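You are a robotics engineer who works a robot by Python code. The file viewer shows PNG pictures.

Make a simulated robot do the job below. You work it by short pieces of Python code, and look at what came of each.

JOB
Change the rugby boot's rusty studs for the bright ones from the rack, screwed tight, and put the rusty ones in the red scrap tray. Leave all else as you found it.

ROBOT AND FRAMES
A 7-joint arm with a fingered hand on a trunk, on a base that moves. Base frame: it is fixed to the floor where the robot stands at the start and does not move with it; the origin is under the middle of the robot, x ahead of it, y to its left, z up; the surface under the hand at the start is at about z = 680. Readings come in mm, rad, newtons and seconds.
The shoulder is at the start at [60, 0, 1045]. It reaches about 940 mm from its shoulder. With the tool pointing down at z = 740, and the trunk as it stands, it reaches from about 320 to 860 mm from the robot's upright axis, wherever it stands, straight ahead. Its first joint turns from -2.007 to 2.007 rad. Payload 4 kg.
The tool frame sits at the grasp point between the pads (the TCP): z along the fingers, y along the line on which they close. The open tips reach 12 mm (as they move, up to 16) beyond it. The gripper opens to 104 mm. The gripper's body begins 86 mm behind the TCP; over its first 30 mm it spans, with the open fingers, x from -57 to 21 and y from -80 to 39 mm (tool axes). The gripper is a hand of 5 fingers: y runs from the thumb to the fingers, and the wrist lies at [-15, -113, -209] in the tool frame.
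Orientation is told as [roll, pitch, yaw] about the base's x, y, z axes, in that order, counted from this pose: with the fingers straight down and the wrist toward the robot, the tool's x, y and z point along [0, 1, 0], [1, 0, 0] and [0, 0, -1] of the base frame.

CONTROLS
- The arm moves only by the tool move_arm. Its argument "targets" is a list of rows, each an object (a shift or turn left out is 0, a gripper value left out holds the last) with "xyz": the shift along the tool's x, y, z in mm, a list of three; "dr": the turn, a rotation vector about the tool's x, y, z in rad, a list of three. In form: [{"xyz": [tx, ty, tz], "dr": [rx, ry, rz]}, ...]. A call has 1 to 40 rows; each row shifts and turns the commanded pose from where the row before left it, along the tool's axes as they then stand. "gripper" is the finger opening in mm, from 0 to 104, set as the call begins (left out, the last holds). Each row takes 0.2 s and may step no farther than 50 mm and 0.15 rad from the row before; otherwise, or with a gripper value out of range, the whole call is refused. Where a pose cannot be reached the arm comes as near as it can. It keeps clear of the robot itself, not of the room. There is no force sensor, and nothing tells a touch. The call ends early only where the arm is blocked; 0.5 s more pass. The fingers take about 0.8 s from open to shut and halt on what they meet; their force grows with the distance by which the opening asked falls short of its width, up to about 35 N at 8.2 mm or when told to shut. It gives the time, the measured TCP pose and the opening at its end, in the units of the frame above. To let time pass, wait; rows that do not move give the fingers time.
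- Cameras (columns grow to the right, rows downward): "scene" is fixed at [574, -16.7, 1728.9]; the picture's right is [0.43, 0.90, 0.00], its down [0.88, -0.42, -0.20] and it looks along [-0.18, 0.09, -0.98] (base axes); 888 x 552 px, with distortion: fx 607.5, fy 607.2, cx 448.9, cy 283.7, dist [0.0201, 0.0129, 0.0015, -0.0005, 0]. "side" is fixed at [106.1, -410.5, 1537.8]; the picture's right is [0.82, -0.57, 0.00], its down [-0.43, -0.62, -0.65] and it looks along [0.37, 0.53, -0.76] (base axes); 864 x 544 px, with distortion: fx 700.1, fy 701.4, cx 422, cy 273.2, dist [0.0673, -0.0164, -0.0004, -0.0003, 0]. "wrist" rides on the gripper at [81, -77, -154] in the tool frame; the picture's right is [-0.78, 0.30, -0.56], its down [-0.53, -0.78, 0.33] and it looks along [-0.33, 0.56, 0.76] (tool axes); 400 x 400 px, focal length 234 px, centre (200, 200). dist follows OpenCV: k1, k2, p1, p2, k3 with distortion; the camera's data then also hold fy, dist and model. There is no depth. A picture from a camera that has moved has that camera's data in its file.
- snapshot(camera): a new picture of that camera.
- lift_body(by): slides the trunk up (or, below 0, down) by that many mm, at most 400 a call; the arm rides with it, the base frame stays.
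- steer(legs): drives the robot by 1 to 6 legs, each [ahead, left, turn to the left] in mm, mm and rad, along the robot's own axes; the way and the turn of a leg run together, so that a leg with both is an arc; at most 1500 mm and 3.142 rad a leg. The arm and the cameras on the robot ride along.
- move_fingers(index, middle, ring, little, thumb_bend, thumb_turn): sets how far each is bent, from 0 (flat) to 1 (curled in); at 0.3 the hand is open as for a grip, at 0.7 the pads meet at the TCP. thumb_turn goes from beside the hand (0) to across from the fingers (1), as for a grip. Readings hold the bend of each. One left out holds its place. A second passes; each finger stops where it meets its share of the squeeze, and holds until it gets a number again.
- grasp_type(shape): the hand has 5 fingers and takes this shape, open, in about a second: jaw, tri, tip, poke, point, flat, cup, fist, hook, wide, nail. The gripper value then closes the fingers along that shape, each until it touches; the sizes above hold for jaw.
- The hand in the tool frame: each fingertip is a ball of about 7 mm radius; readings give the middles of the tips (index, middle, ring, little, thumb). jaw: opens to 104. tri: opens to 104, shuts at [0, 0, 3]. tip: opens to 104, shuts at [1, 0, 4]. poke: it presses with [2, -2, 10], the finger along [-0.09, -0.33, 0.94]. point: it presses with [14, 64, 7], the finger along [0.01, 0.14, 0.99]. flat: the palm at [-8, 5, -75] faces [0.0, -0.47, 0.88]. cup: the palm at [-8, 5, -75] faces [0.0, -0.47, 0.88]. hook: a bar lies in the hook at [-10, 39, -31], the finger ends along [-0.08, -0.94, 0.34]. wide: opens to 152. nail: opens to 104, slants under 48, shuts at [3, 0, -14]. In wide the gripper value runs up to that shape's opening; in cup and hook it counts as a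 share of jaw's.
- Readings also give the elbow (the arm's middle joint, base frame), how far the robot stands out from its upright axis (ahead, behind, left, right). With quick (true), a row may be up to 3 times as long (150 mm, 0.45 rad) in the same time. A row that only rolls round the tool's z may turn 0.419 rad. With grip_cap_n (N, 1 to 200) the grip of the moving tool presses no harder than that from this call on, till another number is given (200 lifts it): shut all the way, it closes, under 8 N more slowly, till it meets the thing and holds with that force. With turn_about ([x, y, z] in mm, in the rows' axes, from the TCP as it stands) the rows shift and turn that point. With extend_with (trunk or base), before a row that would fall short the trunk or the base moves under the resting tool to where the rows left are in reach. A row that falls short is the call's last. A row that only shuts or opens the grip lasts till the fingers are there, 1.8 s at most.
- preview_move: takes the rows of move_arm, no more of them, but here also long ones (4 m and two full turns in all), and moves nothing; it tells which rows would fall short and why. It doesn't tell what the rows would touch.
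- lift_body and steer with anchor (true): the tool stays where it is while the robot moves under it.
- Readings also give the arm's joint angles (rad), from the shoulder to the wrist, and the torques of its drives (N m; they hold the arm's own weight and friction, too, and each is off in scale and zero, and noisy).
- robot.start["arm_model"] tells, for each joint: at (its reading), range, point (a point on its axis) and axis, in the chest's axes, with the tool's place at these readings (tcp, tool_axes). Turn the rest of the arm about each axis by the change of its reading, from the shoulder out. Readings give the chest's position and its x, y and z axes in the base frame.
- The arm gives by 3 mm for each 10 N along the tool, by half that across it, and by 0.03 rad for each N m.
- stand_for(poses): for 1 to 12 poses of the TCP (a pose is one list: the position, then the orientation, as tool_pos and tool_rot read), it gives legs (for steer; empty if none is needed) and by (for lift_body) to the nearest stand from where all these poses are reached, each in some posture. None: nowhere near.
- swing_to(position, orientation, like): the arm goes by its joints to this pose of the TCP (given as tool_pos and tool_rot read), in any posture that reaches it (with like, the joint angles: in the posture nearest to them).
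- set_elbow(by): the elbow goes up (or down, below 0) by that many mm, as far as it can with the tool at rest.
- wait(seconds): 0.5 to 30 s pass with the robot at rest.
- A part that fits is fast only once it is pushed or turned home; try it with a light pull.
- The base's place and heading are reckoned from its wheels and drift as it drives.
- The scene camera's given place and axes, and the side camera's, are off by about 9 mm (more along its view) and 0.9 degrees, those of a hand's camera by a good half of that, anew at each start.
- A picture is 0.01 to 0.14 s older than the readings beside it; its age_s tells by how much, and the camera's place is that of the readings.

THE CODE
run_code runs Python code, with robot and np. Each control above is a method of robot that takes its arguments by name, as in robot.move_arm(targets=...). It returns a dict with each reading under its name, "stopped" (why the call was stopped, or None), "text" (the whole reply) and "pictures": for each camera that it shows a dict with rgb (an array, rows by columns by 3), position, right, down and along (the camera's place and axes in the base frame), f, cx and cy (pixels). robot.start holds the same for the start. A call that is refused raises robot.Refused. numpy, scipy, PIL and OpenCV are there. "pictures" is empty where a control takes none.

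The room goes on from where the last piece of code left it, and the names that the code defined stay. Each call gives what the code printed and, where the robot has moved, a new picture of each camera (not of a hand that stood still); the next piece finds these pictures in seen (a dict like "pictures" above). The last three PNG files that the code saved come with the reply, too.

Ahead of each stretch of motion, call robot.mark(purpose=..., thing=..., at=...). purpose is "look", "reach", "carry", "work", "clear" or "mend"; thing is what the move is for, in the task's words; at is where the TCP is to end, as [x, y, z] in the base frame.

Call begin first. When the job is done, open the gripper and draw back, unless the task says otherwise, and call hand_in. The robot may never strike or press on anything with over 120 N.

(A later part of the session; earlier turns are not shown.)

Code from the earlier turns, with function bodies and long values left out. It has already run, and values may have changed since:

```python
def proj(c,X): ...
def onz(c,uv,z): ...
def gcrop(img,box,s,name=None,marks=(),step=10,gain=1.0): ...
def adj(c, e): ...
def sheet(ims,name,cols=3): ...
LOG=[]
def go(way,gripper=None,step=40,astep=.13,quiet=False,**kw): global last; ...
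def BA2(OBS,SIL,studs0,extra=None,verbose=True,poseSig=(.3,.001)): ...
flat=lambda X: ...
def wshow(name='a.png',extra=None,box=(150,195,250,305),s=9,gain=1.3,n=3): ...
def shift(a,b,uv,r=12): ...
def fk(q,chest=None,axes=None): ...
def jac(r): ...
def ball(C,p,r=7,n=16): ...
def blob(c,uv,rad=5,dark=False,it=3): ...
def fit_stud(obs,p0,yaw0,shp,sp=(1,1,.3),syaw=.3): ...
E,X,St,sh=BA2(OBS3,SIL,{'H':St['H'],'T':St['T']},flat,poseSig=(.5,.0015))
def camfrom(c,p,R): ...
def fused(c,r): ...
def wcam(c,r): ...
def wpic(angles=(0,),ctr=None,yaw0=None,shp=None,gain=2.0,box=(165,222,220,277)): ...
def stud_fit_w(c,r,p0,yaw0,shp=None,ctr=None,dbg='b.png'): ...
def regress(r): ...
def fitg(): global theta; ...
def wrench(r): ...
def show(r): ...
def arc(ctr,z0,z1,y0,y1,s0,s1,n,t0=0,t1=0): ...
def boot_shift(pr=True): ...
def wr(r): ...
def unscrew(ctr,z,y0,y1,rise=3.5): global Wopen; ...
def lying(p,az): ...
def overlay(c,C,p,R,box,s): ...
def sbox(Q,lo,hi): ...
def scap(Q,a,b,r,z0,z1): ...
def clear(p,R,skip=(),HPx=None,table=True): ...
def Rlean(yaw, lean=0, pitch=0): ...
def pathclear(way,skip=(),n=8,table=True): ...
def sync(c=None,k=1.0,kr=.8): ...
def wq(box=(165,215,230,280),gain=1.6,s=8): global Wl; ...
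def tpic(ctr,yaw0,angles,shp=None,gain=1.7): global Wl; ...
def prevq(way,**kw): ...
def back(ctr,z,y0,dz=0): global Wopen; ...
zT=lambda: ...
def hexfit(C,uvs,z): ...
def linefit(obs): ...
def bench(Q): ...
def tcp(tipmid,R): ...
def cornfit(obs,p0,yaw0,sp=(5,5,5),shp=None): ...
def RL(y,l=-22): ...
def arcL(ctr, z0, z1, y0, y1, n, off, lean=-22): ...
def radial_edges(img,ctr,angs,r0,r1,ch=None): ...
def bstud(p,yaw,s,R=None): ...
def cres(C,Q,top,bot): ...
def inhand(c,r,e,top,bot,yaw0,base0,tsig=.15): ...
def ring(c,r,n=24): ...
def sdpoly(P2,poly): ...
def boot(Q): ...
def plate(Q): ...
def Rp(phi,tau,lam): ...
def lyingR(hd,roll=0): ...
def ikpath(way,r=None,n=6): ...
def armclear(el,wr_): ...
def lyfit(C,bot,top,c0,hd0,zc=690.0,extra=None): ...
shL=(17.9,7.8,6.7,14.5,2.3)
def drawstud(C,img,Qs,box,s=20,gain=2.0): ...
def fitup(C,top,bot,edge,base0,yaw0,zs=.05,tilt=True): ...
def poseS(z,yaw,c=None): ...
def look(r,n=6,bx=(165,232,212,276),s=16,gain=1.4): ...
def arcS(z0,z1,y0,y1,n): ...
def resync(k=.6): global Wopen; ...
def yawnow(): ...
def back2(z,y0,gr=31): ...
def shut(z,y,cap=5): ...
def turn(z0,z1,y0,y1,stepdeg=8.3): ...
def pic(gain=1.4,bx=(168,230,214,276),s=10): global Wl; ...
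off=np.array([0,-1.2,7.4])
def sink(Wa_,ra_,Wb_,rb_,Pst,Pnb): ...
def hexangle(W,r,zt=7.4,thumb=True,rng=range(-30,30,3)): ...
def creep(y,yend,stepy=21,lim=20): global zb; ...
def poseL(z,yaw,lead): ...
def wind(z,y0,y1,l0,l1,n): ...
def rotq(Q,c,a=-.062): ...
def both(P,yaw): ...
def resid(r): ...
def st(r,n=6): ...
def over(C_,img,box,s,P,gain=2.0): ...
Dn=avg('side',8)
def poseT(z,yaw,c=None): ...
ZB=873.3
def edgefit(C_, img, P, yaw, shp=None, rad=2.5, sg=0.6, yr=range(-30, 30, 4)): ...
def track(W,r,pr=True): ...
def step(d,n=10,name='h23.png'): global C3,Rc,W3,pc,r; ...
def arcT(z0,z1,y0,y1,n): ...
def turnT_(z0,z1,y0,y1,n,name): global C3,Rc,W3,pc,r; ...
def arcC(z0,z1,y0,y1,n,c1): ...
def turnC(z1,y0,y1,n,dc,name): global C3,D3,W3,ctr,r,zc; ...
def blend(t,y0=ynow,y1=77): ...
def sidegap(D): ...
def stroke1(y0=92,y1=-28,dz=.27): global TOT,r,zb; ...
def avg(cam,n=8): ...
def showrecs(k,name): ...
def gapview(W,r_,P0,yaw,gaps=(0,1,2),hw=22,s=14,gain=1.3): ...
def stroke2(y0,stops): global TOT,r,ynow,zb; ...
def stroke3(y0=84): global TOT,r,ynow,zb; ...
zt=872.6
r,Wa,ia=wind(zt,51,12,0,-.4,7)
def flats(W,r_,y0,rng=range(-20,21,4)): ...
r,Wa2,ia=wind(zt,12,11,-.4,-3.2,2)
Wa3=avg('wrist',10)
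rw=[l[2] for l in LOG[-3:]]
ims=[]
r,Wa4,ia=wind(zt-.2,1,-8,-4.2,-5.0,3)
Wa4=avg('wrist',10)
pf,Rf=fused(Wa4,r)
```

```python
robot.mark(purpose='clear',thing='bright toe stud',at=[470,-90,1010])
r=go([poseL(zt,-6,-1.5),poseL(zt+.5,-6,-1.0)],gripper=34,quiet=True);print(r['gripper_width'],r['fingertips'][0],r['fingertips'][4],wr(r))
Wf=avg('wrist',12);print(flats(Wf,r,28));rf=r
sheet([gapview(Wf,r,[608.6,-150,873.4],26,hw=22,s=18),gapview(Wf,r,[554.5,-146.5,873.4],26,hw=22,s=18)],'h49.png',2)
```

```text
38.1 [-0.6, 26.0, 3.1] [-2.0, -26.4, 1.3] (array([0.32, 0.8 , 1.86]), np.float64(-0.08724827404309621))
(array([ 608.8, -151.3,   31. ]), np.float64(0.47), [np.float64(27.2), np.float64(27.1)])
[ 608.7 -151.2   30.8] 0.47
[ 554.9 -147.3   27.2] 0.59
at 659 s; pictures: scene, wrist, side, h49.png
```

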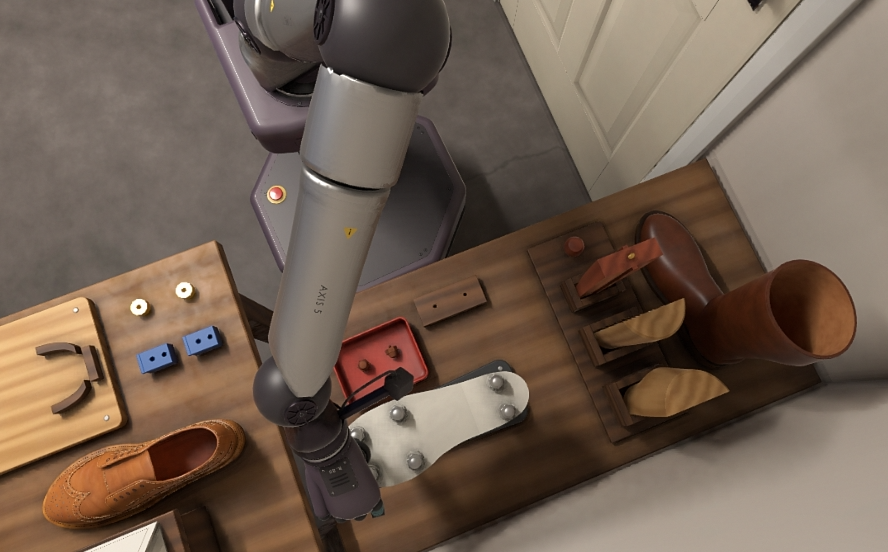

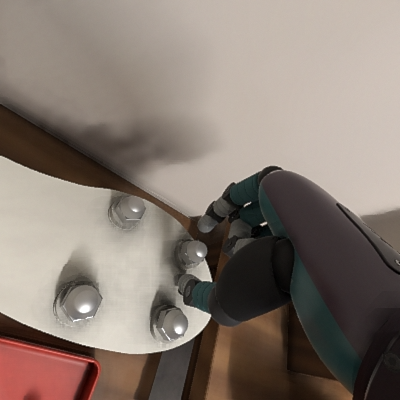

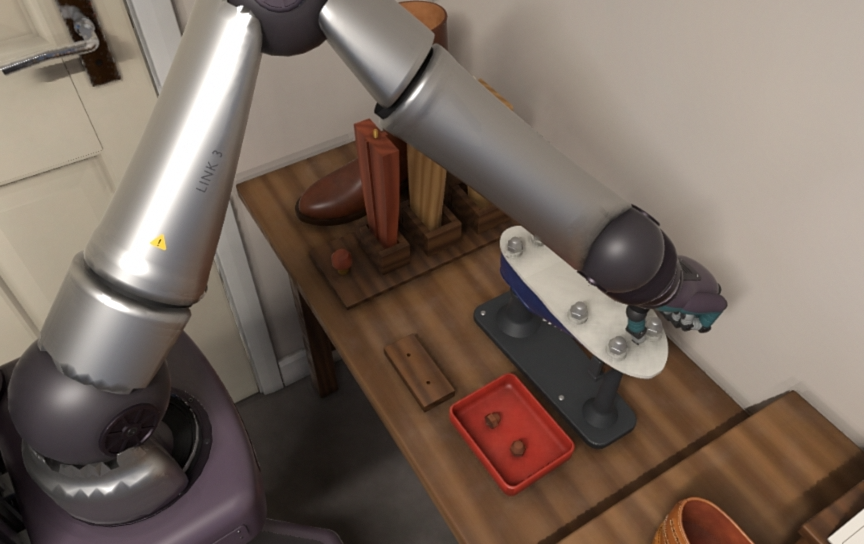

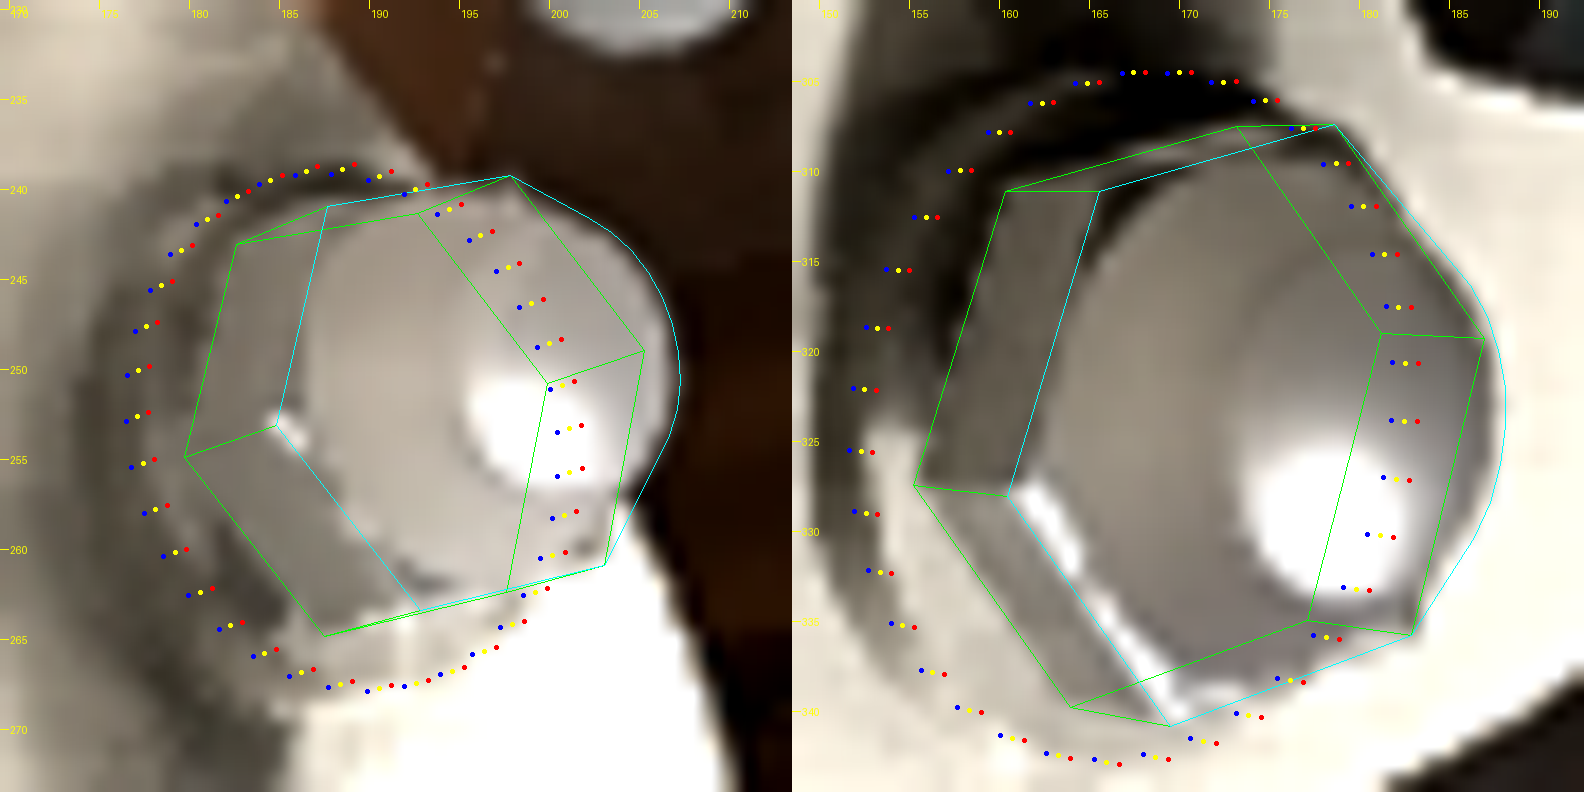

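```python
Df=avg('side',16);Wf=avg('wrist',24);Cd=adj(Df,E['side']);Cf=wcam(Wf,rf)
ims=[]
for P in ([607.5,-149.5,ZB-.8],[553.5,-146.3,ZB],[551.3,-84.7,ZB]):
    x_,sc_=edgefit(Cd,Df['rgb'],np.array(P),26,rad=1,yr=range(-8,9,4));print('side',x_.round(1),round(sc_,2))
    u=proj(Cd,np.r_[x_[:2],P[2]+7])[0].round().astype(int);ims.append(gcrop(Df['rgb'],(u[0]-14,u[1]-14,u[0]+14,u[1]+14),22,None,gain=1.1,step=5))
for P in ([608.7,-151.2,873.4],[554.9,-147.3,873.4],[552.5,-85.3,873.4],[618,-89.5,873.4]):
    print('wrist',[ (lambda o:(o[0].round(1)[2],round(o[1],2)))(edgefit(Cf,Wf['rgb'],np.array(P),27,rad=1,sg=sg,yr=range(-8,9,2))) for sg in (.4,.6,.9)])
    u=proj(Cf,np.array(P)+[0,0,5])[0].round().astype(int)
    if len(ims)<6: ims.append(gcrop(Wf['rgb'],(u[0]-22,u[1]-22,u[0]+22,u[1]+22),14,None,gain=1.4,step=5))
sheet(ims,'h50.png',3)
```

```text
side [ 606.5 -150.3   33.7] 0.31
side [ 553.4 -145.5   23.3] 0.37
side [552.  -83.7  26.2] 0.4
wrist [(np.float64(32.0), np.float64(0.48)), (np.float64(30.9), np.float64(0.47)), (np.float64(32.0), np.float64(0.44))]
wrist [(np.float64(27.7), np.float64(0.63)), (np.float64(27.1), np.float64(0.58)), (np.float64(26.6), np.float64(0.5))]
wrist [(np.float64(25.8), np.float64(0.46)), (np.float64(26.1), np.float64(0.42)), (np.float64(26.3), np.float64(0.37))]
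wrist [(np.float64(28.3), np.float64(0.37)), (np.float64(27.9), np.float64(0.33)), (np.float64(27.9), np.float64(0.28))]
at 659 s; pictures: h50.png
```

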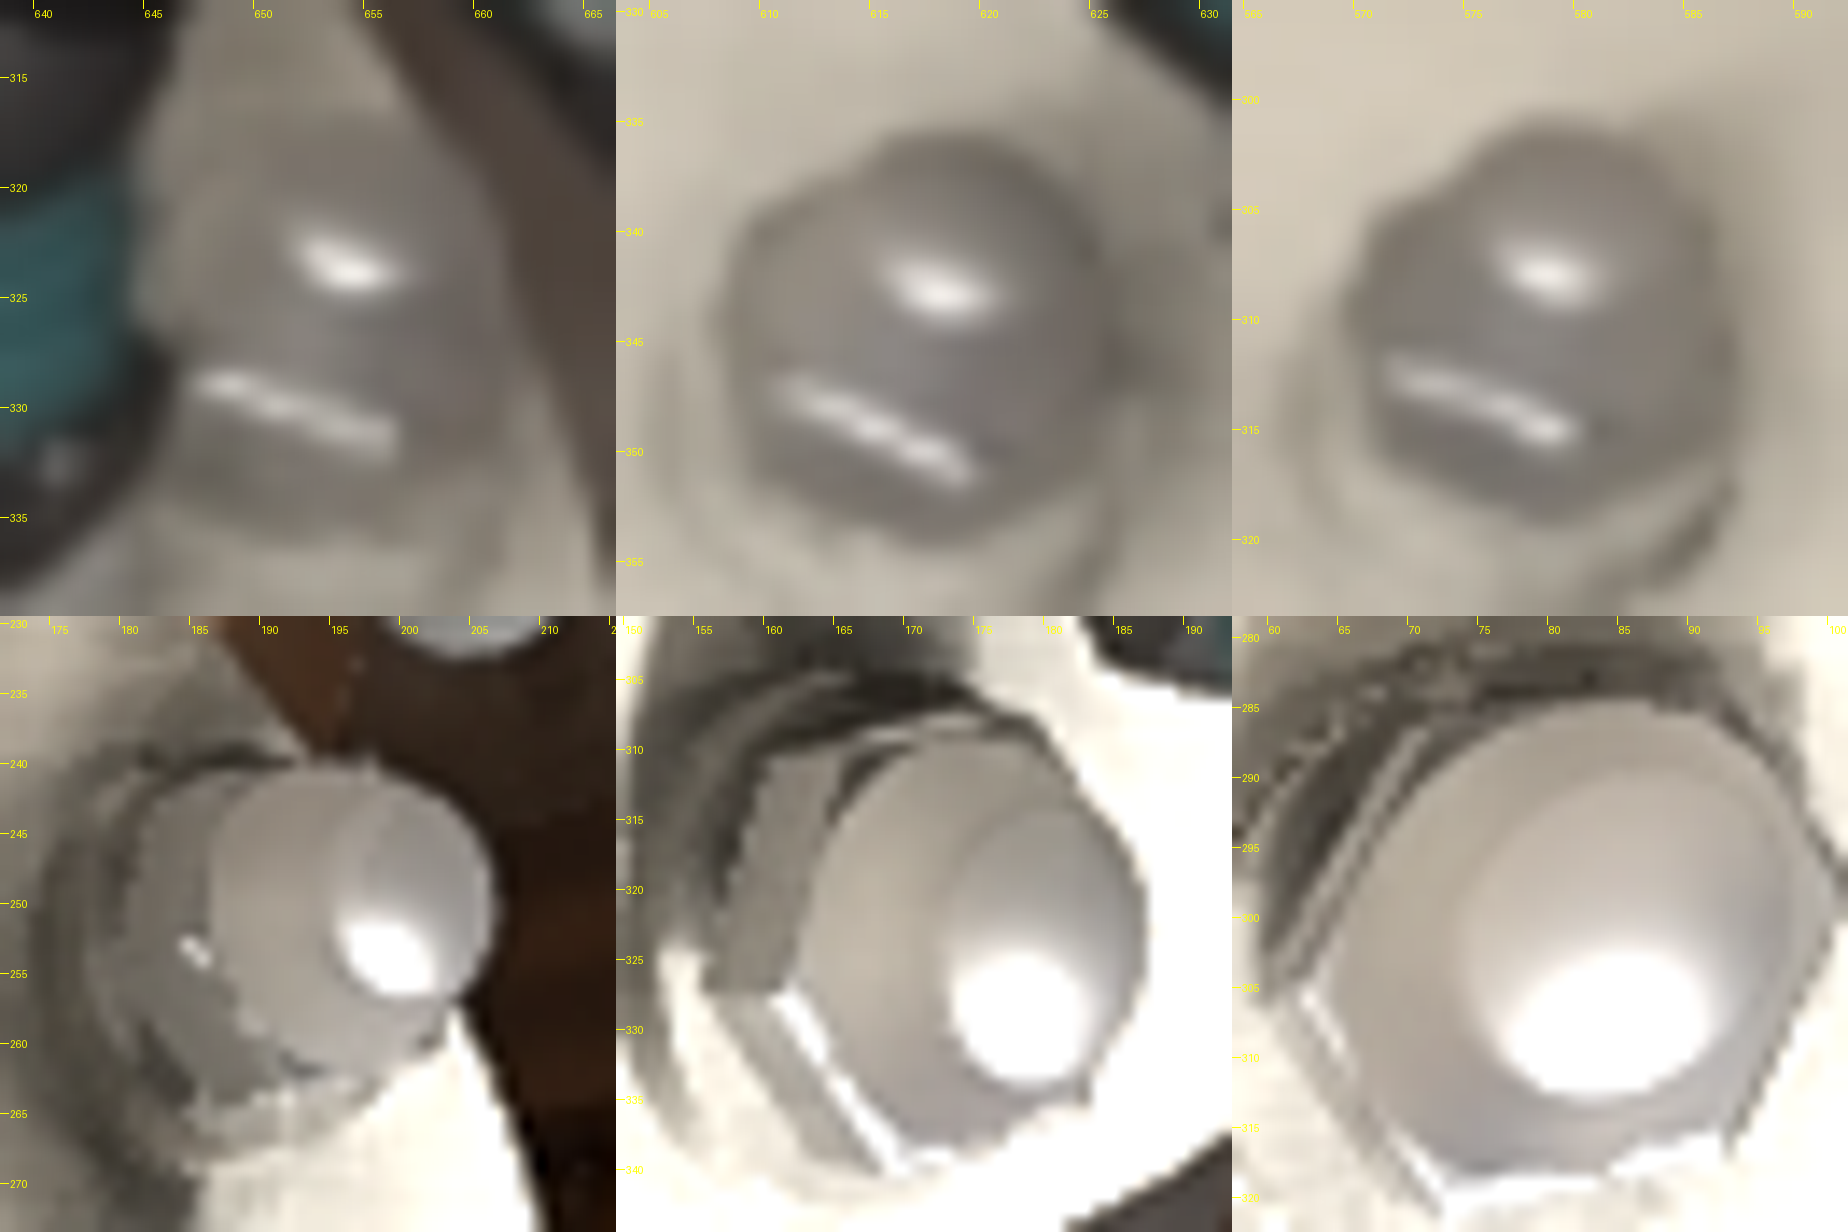

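```python
def hl(D,u0,u1,z):
    C_=adj(D,E['side']);g=D['rgb'].astype(float).mean(2);xs=np.arange(int(np.ceil(u0[0])),int(u1[0])+1);vs=[]
    for x in xs:
        v=u0[1]+(u1[1]-u0[1])*(x-u0[0])/(u1[0]-u0[0]);i=np.arange(int(round(v))-2,int(round(v))+3);a=g[i,x];a=np.clip(a-np.linspace(a[0],a[-1],5),0,None);vs.append((a*i).sum()/a.sum())
    k=np.polyfit(xs,vs,1);P=[onz(C_,(x,np.polyval(k,x)),z) for x in (xs[0],xs[-1])];d=P[1]-P[0]
    return round((np.degrees(np.arctan2(d[1],d[0]))+90)%60,1),round(float(np.std(vs-np.polyval(k,xs))),2)
print('toe',hl(Df,(648,328.9),(656,331.5),ZB+7),'A',hl(Df,(612,347.5),(619,351),ZB+7.8),'C',hl(Df,(572,312.5),(579,315),ZB+7.8))
print('earlier A',hl(Dn,(612,347.5),(619,351),ZB+7.8),'C',hl(Dn,(572,312.5),(579,315),ZB+7.8),'B',hl(Dn,(614,290.8),(621,293.6),ZB+7.8))
sheet([gcrop(Dn['rgb'],(500,220,556,262),30,None,gain=1.1,step=5)],'h51.png',1)
```

```text
toe (np.float64(31.4), 0.09) A (np.float64(23.8), 0.1) C (np.float64(29.2), 0.1)
earlier A (np.float64(24.4), 0.09) C (np.float64(26.7), 0.08) B (np.float64(33.1), 0.18)
at 659 s; pictures: h51.png
```

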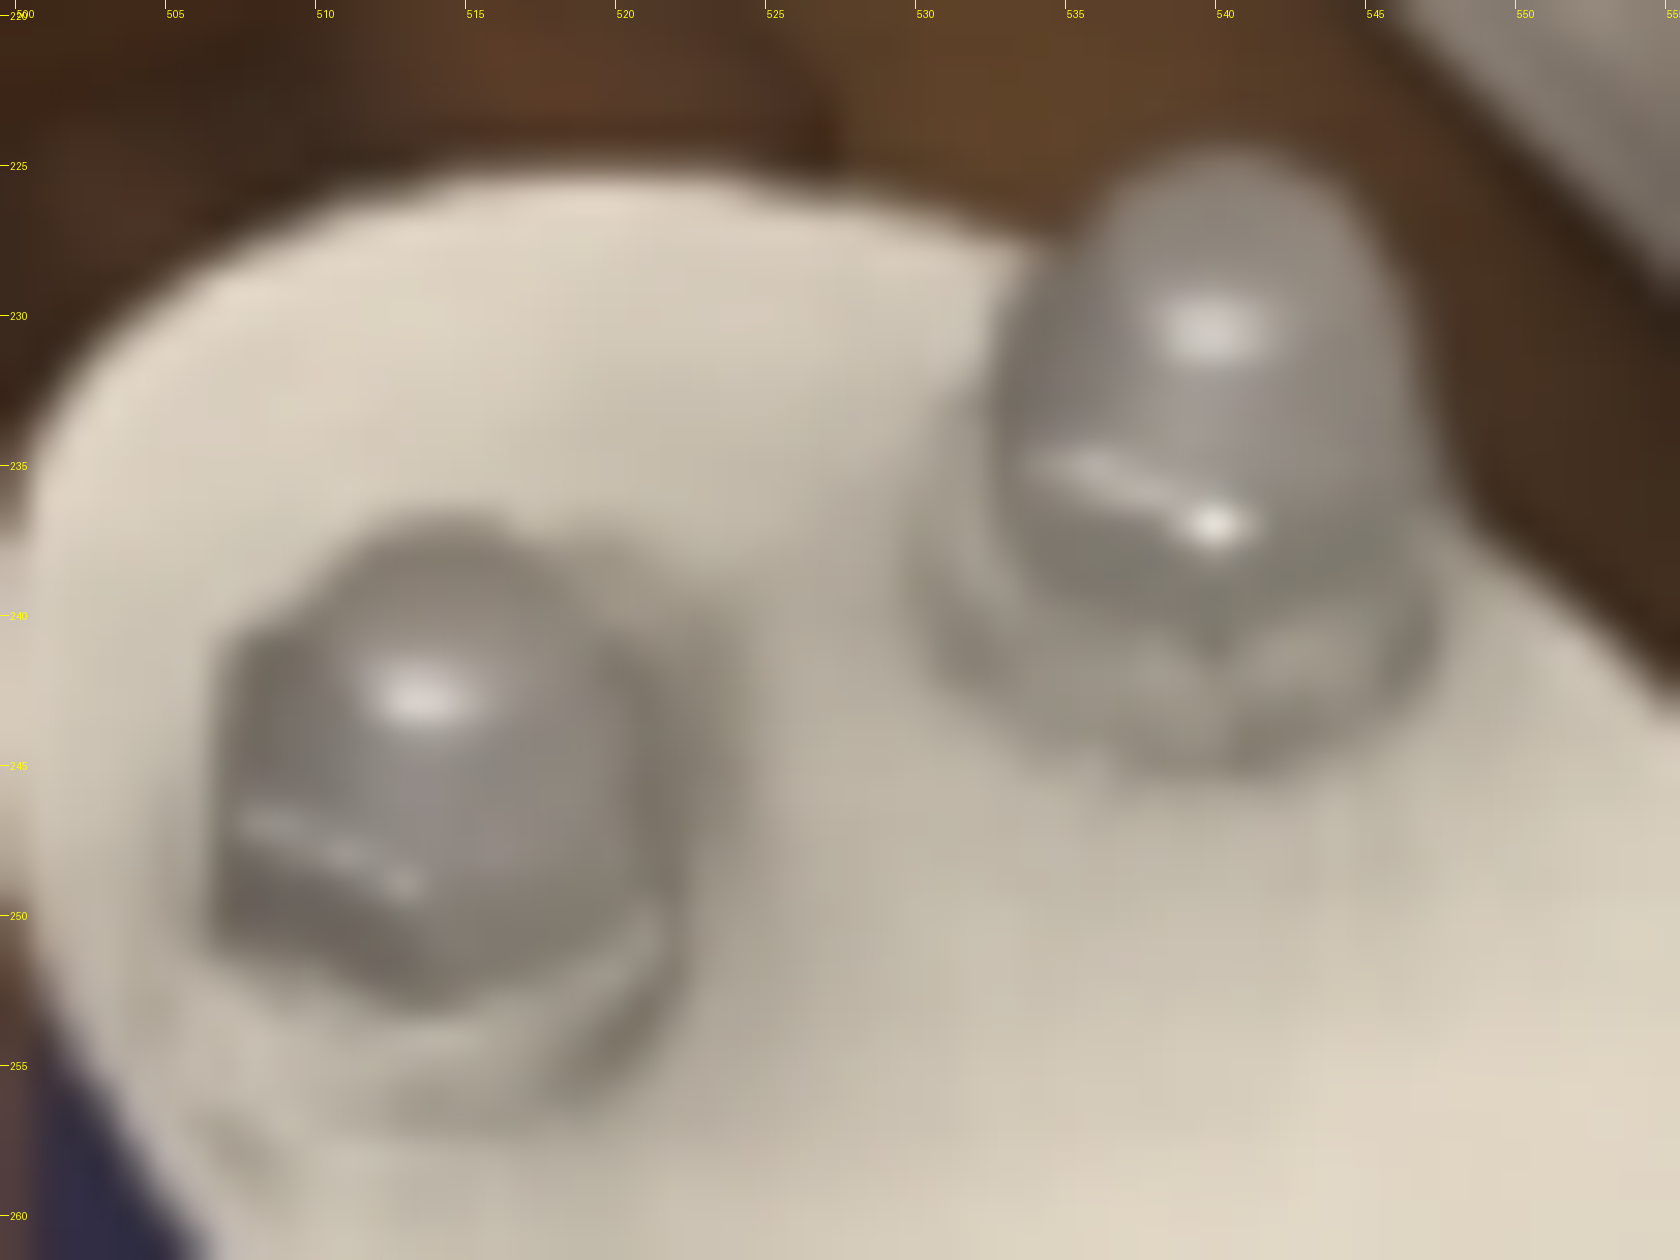

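```python
robot.mark(purpose='work',thing='tighten the bright toe stud fully',at=poseS(873,0)[0].round().tolist())
ctr=np.array([608.6,-150.7]);zt=872.5
r=go(arcS(zt+.4,zt,-6,37,6),gripper=31,quiet=True)
Wt,pf,Rf=st(r,12);print(pf+Rf@off)
Ct=wcam(Wt,r);print(flats(Wt,r,30));xt,sc_=edgefit(Ct,Wt['rgb'],np.array([608.6,-150.6,873.2]),30,rad=1.5,yr=range(-8,9,4));print(xt,'stud in tool',Rf.T@(np.r_[xt[:2],873.2]-pf))
sheet([gcrop(Wt['rgb'],(168,222,218,278),16,None,gain=1.2,step=5),drawstud(Ct,Wt['rgb'],[bstud(np.r_[xt[:2],873.2],np.radians(xt[2]),shL)],(168,222,218,278),16,1.2)],'h52.png',2)
```

```text
tipmid [ 610.23 -150.19  876.58] F base [-0.2 -0.1 -0.4] tips [0.5, 21.9, 4.4] [-0.2, -23.1, 2.7] w 31.6
[ 609.78 -150.55  872.86]
(array([ 610.4, -151.5,   32.7]), np.float64(0.47), [np.float64(27.4), np.float64(25.2)])
[ 610.36 -151.51   32.72] stud in tool [-1.12 -1.3   7.05]
at 661 s; pictures: scene, wrist, side, h52.png
```

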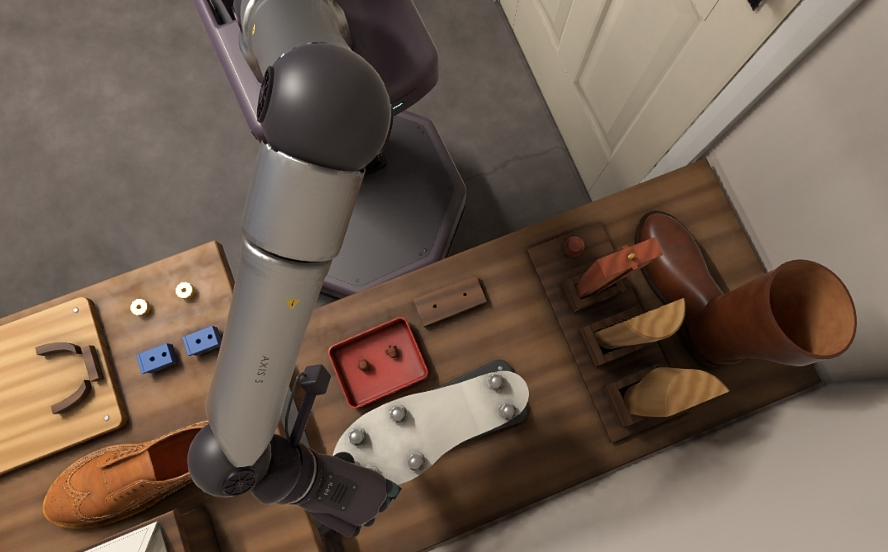

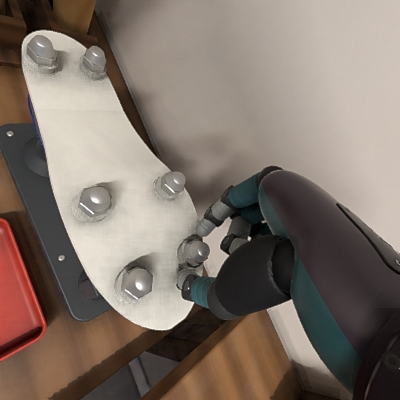

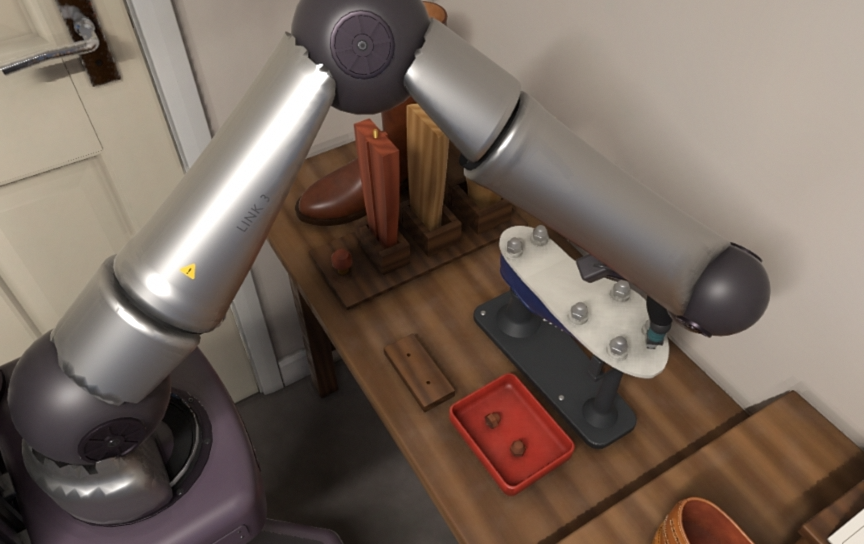

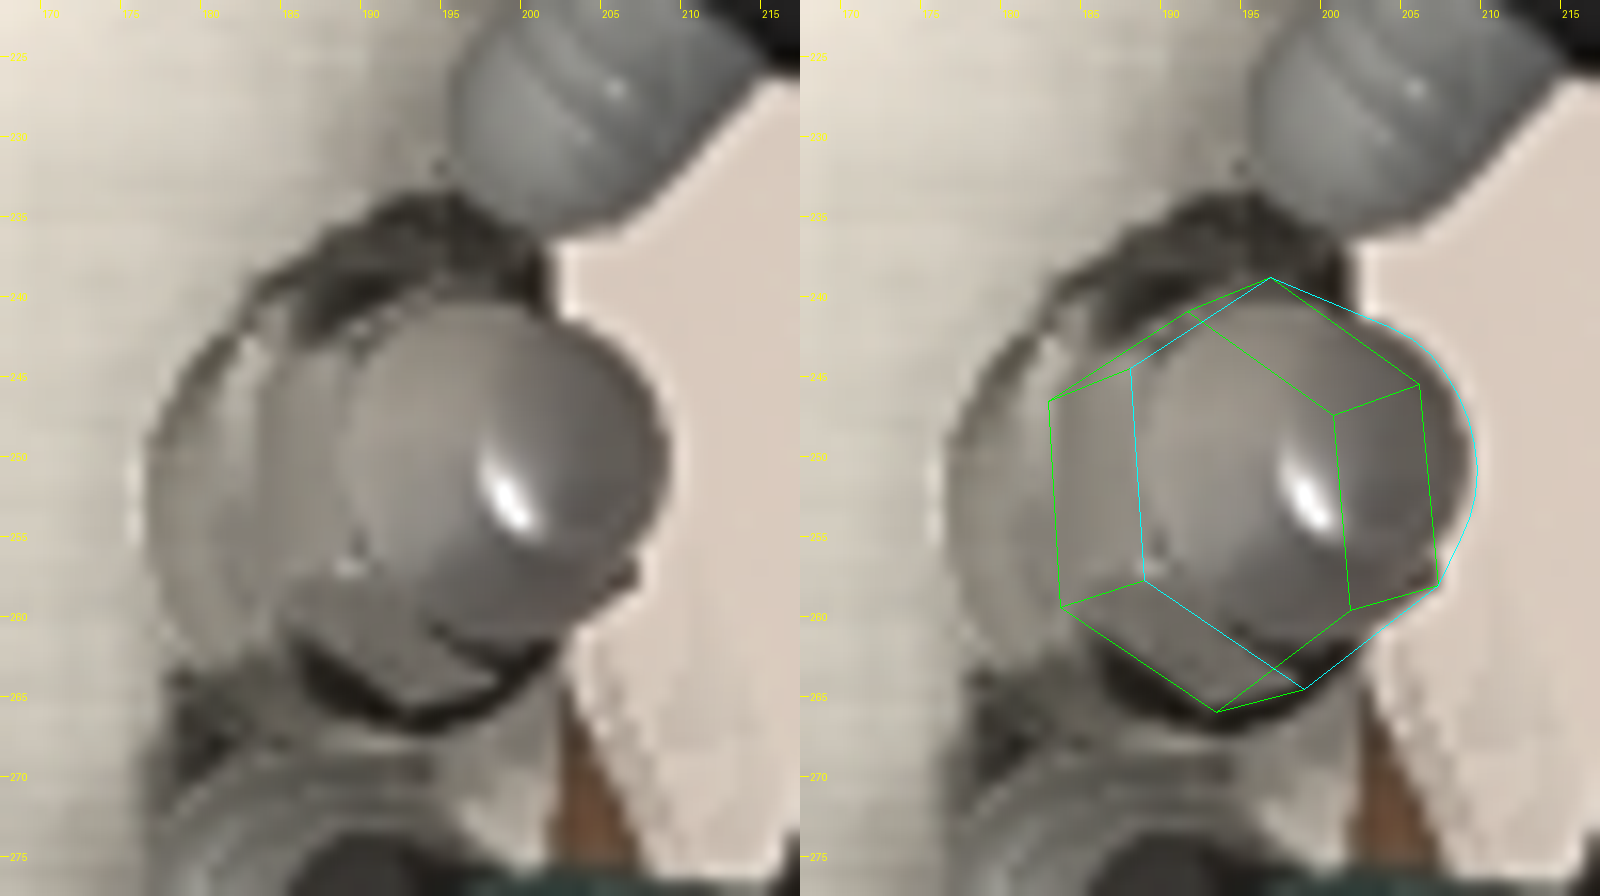

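```python
r=go([poseL(zt,37,-1.2)],quiet=True)
r=go([poseL(zt,37,-1.2)],gripper=0,grip_cap_n=200,quiet=True);print(r['fingertips'][0],r['fingertips'][4],wr(r),r['gripper_width'])
r,Wb1,ia=wind(zt,37,8,-1.2,-6.0,6)
Wb1=avg('wrist',10);pf,Rf=fused(Wb1,r);print(pf+Rf@off,flats(Wb1,r,28));rb1=r
sheet([gcrop(Wb1['rgb'],(168,226,216,278),18,None,gain=1.5,step=5)],'h53.png',1)
```

```text
[0.4, 14.0, 4.0] [0.2, -14.9, 2.4] (array([0.77, 0.12, 2.12]), np.float64(-0.01808693246373776)) 16.5
wind to 8 tips [ 1.8 12.   3.8] [ -3.1 -13.4   1.7] sep 26.0 F [-12.1   2.3   3.6] Tz -0.22  
   lag (20, np.float64(28.6), np.float64(0.057), np.float64(-1.0), np.float64(0.0), [18, 22, 24])
[ 610.81 -151.67  872.81] (array([ 609.8, -150.5,   32.2]), np.float64(0.32), [np.float64(26.7), np.float64(26.1)])
at 665 s; pictures: scene, wrist, side, h53.png
```

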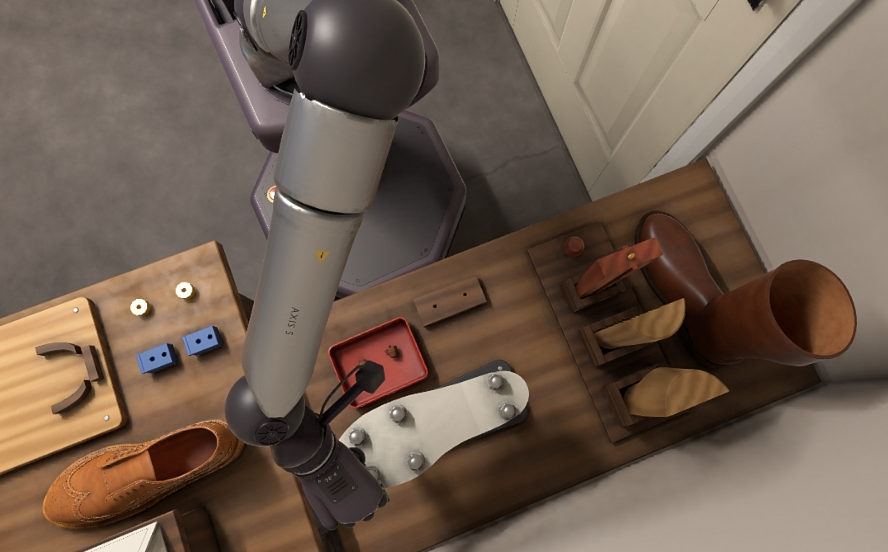

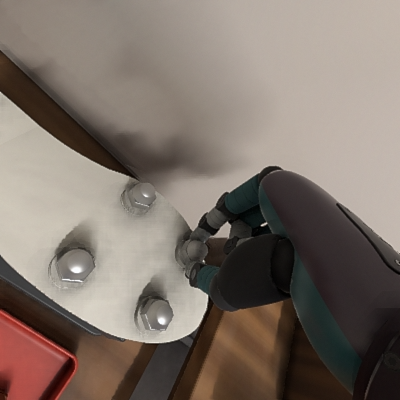

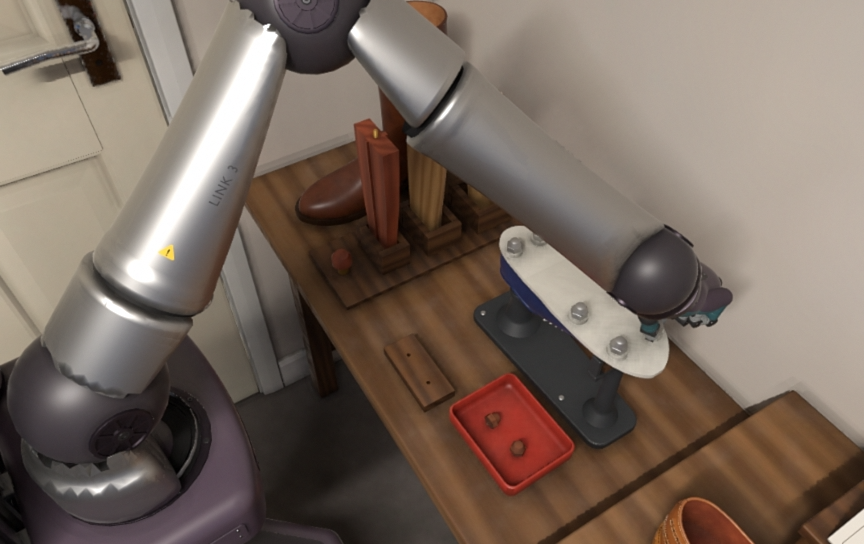

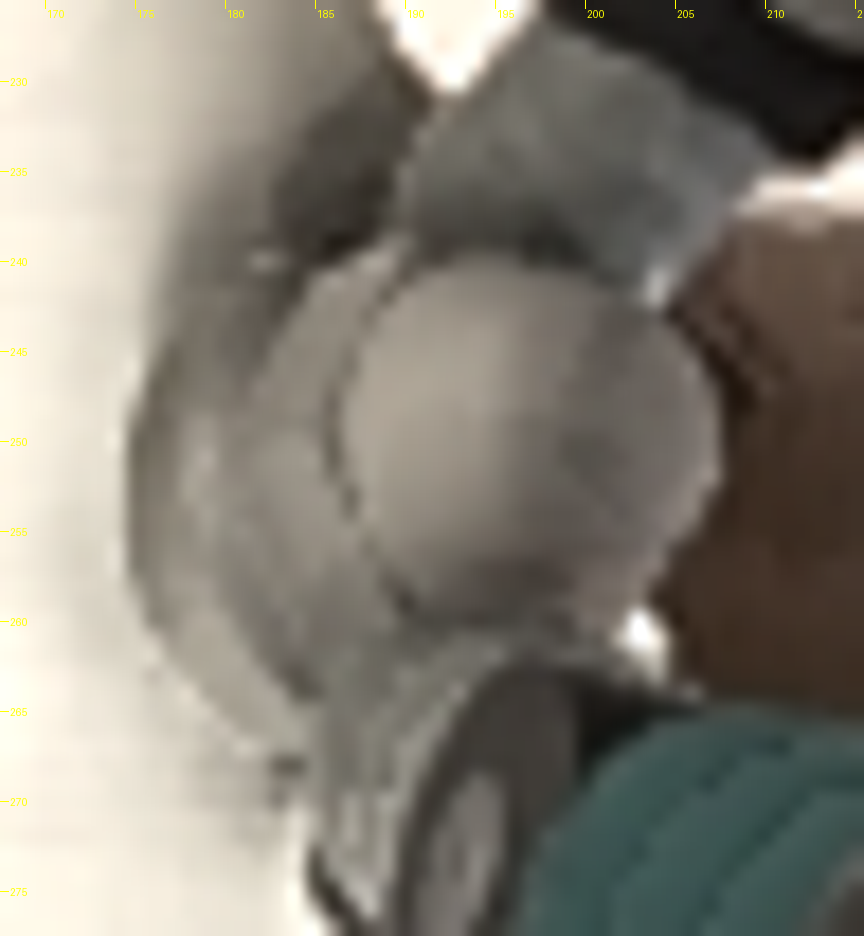

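```python
r,Wb2,ia=wind(zt,8,-5,-6.0,-7.0,3)
Wb2=avg('wrist',10);pf,Rf=fused(Wb2,r);print(pf+Rf@off,flats(Wb2,r,28));rb2=r
sheet([gcrop(x['rgb'],(168,226,216,278),18,None,gain=1.5,step=5) for x in (Wb2,Wf)],'h54.png',2)
```

```text
wind to -5 tips [2.4 4.2 1.2] [-0.7 -3.8  0.7] sep 8.6 F [10.2 -1.4  0.4] Tz -0.10  
   lag (0, np.float64(-5.3), np.float64(0.045), np.float64(1.5), np.float64(-2.5), [2, -4, -2])
[ 607.82 -162.9   873.11] (array([ 609.6, -149.8,   38.3]), np.float64(0.35), [np.float64(28.7), np.float64(28.4)])
at 667 s; pictures: scene, wrist, side, h54.png
```

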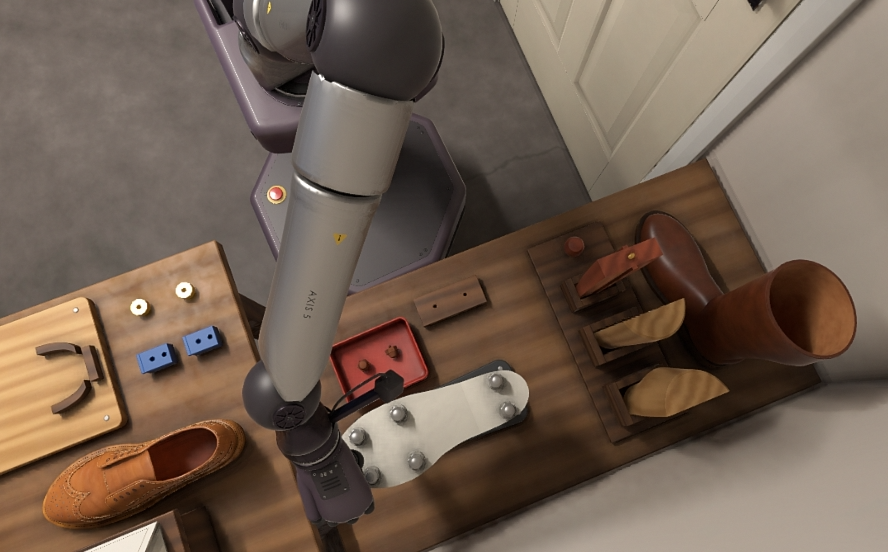

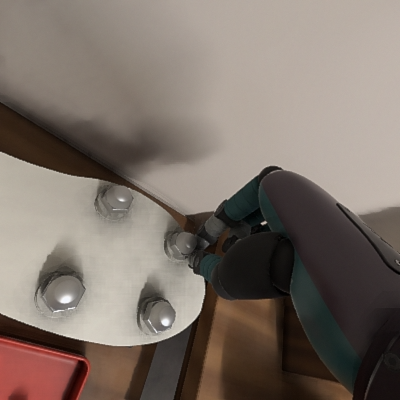

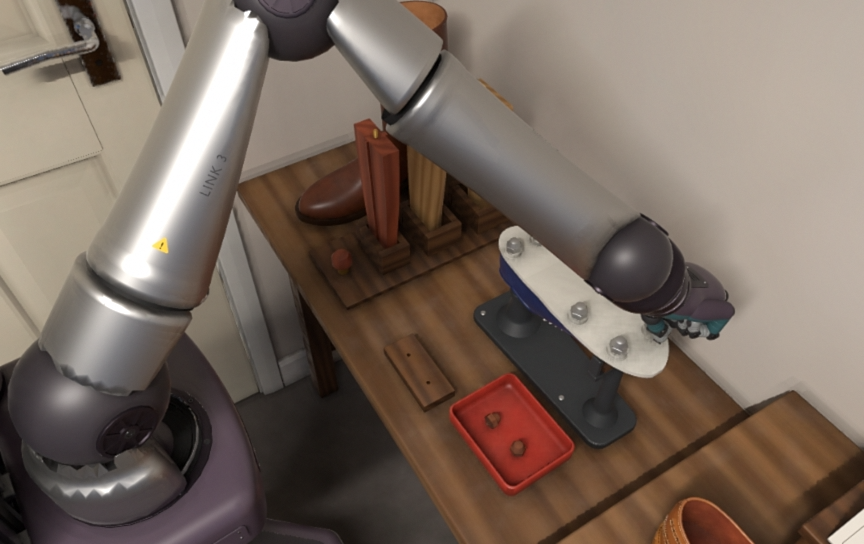

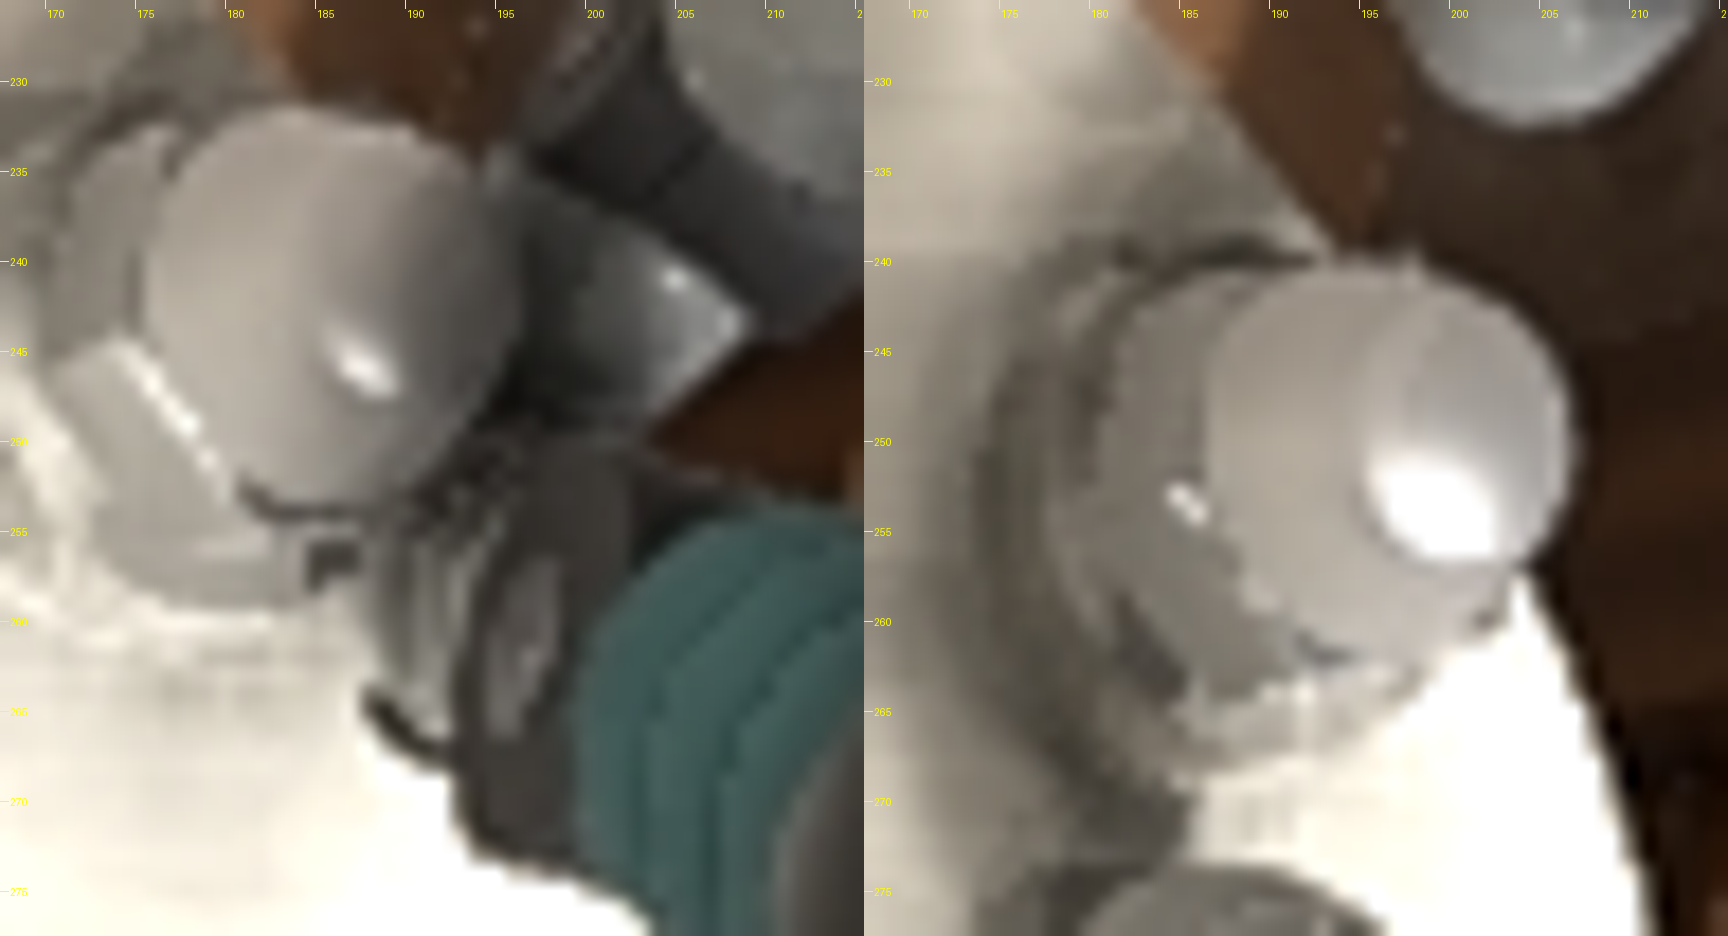

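```python
robot.mark(purpose='mend',thing='regrip the toe stud after the fingers slipped off',at=poseS(873,37)[0].round().tolist())
r=go([poseL(zt+.3,-5,-12.5)],gripper=32,quiet=True);print(r['fingertips'][0],r['fingertips'][4],wr(r))
Wg=avg('wrist',12);print(flats(Wg,r,30));rg=r
sheet([gcrop(Wg['rgb'],(158,218,208,270),17,None,gain=1.3,step=5),gapview(Wg,r,[609,-150.3,873.4],32,hw=24,s=17)],'h55.png',2)
```

```text
[-0.1, 24.9, 3.7] [0.0, -23.5, 2.9] (array([-0.33,  0.11,  0.92]), np.float64(0.09632872385702855))
(array([ 609.1, -149.6,   29. ]), np.float64(0.48), [np.float64(27.2), np.float64(28.5)])
[ 609.  -149.5   28.8] 0.48
at 667 s; pictures: scene, wrist, side, h55.png
```

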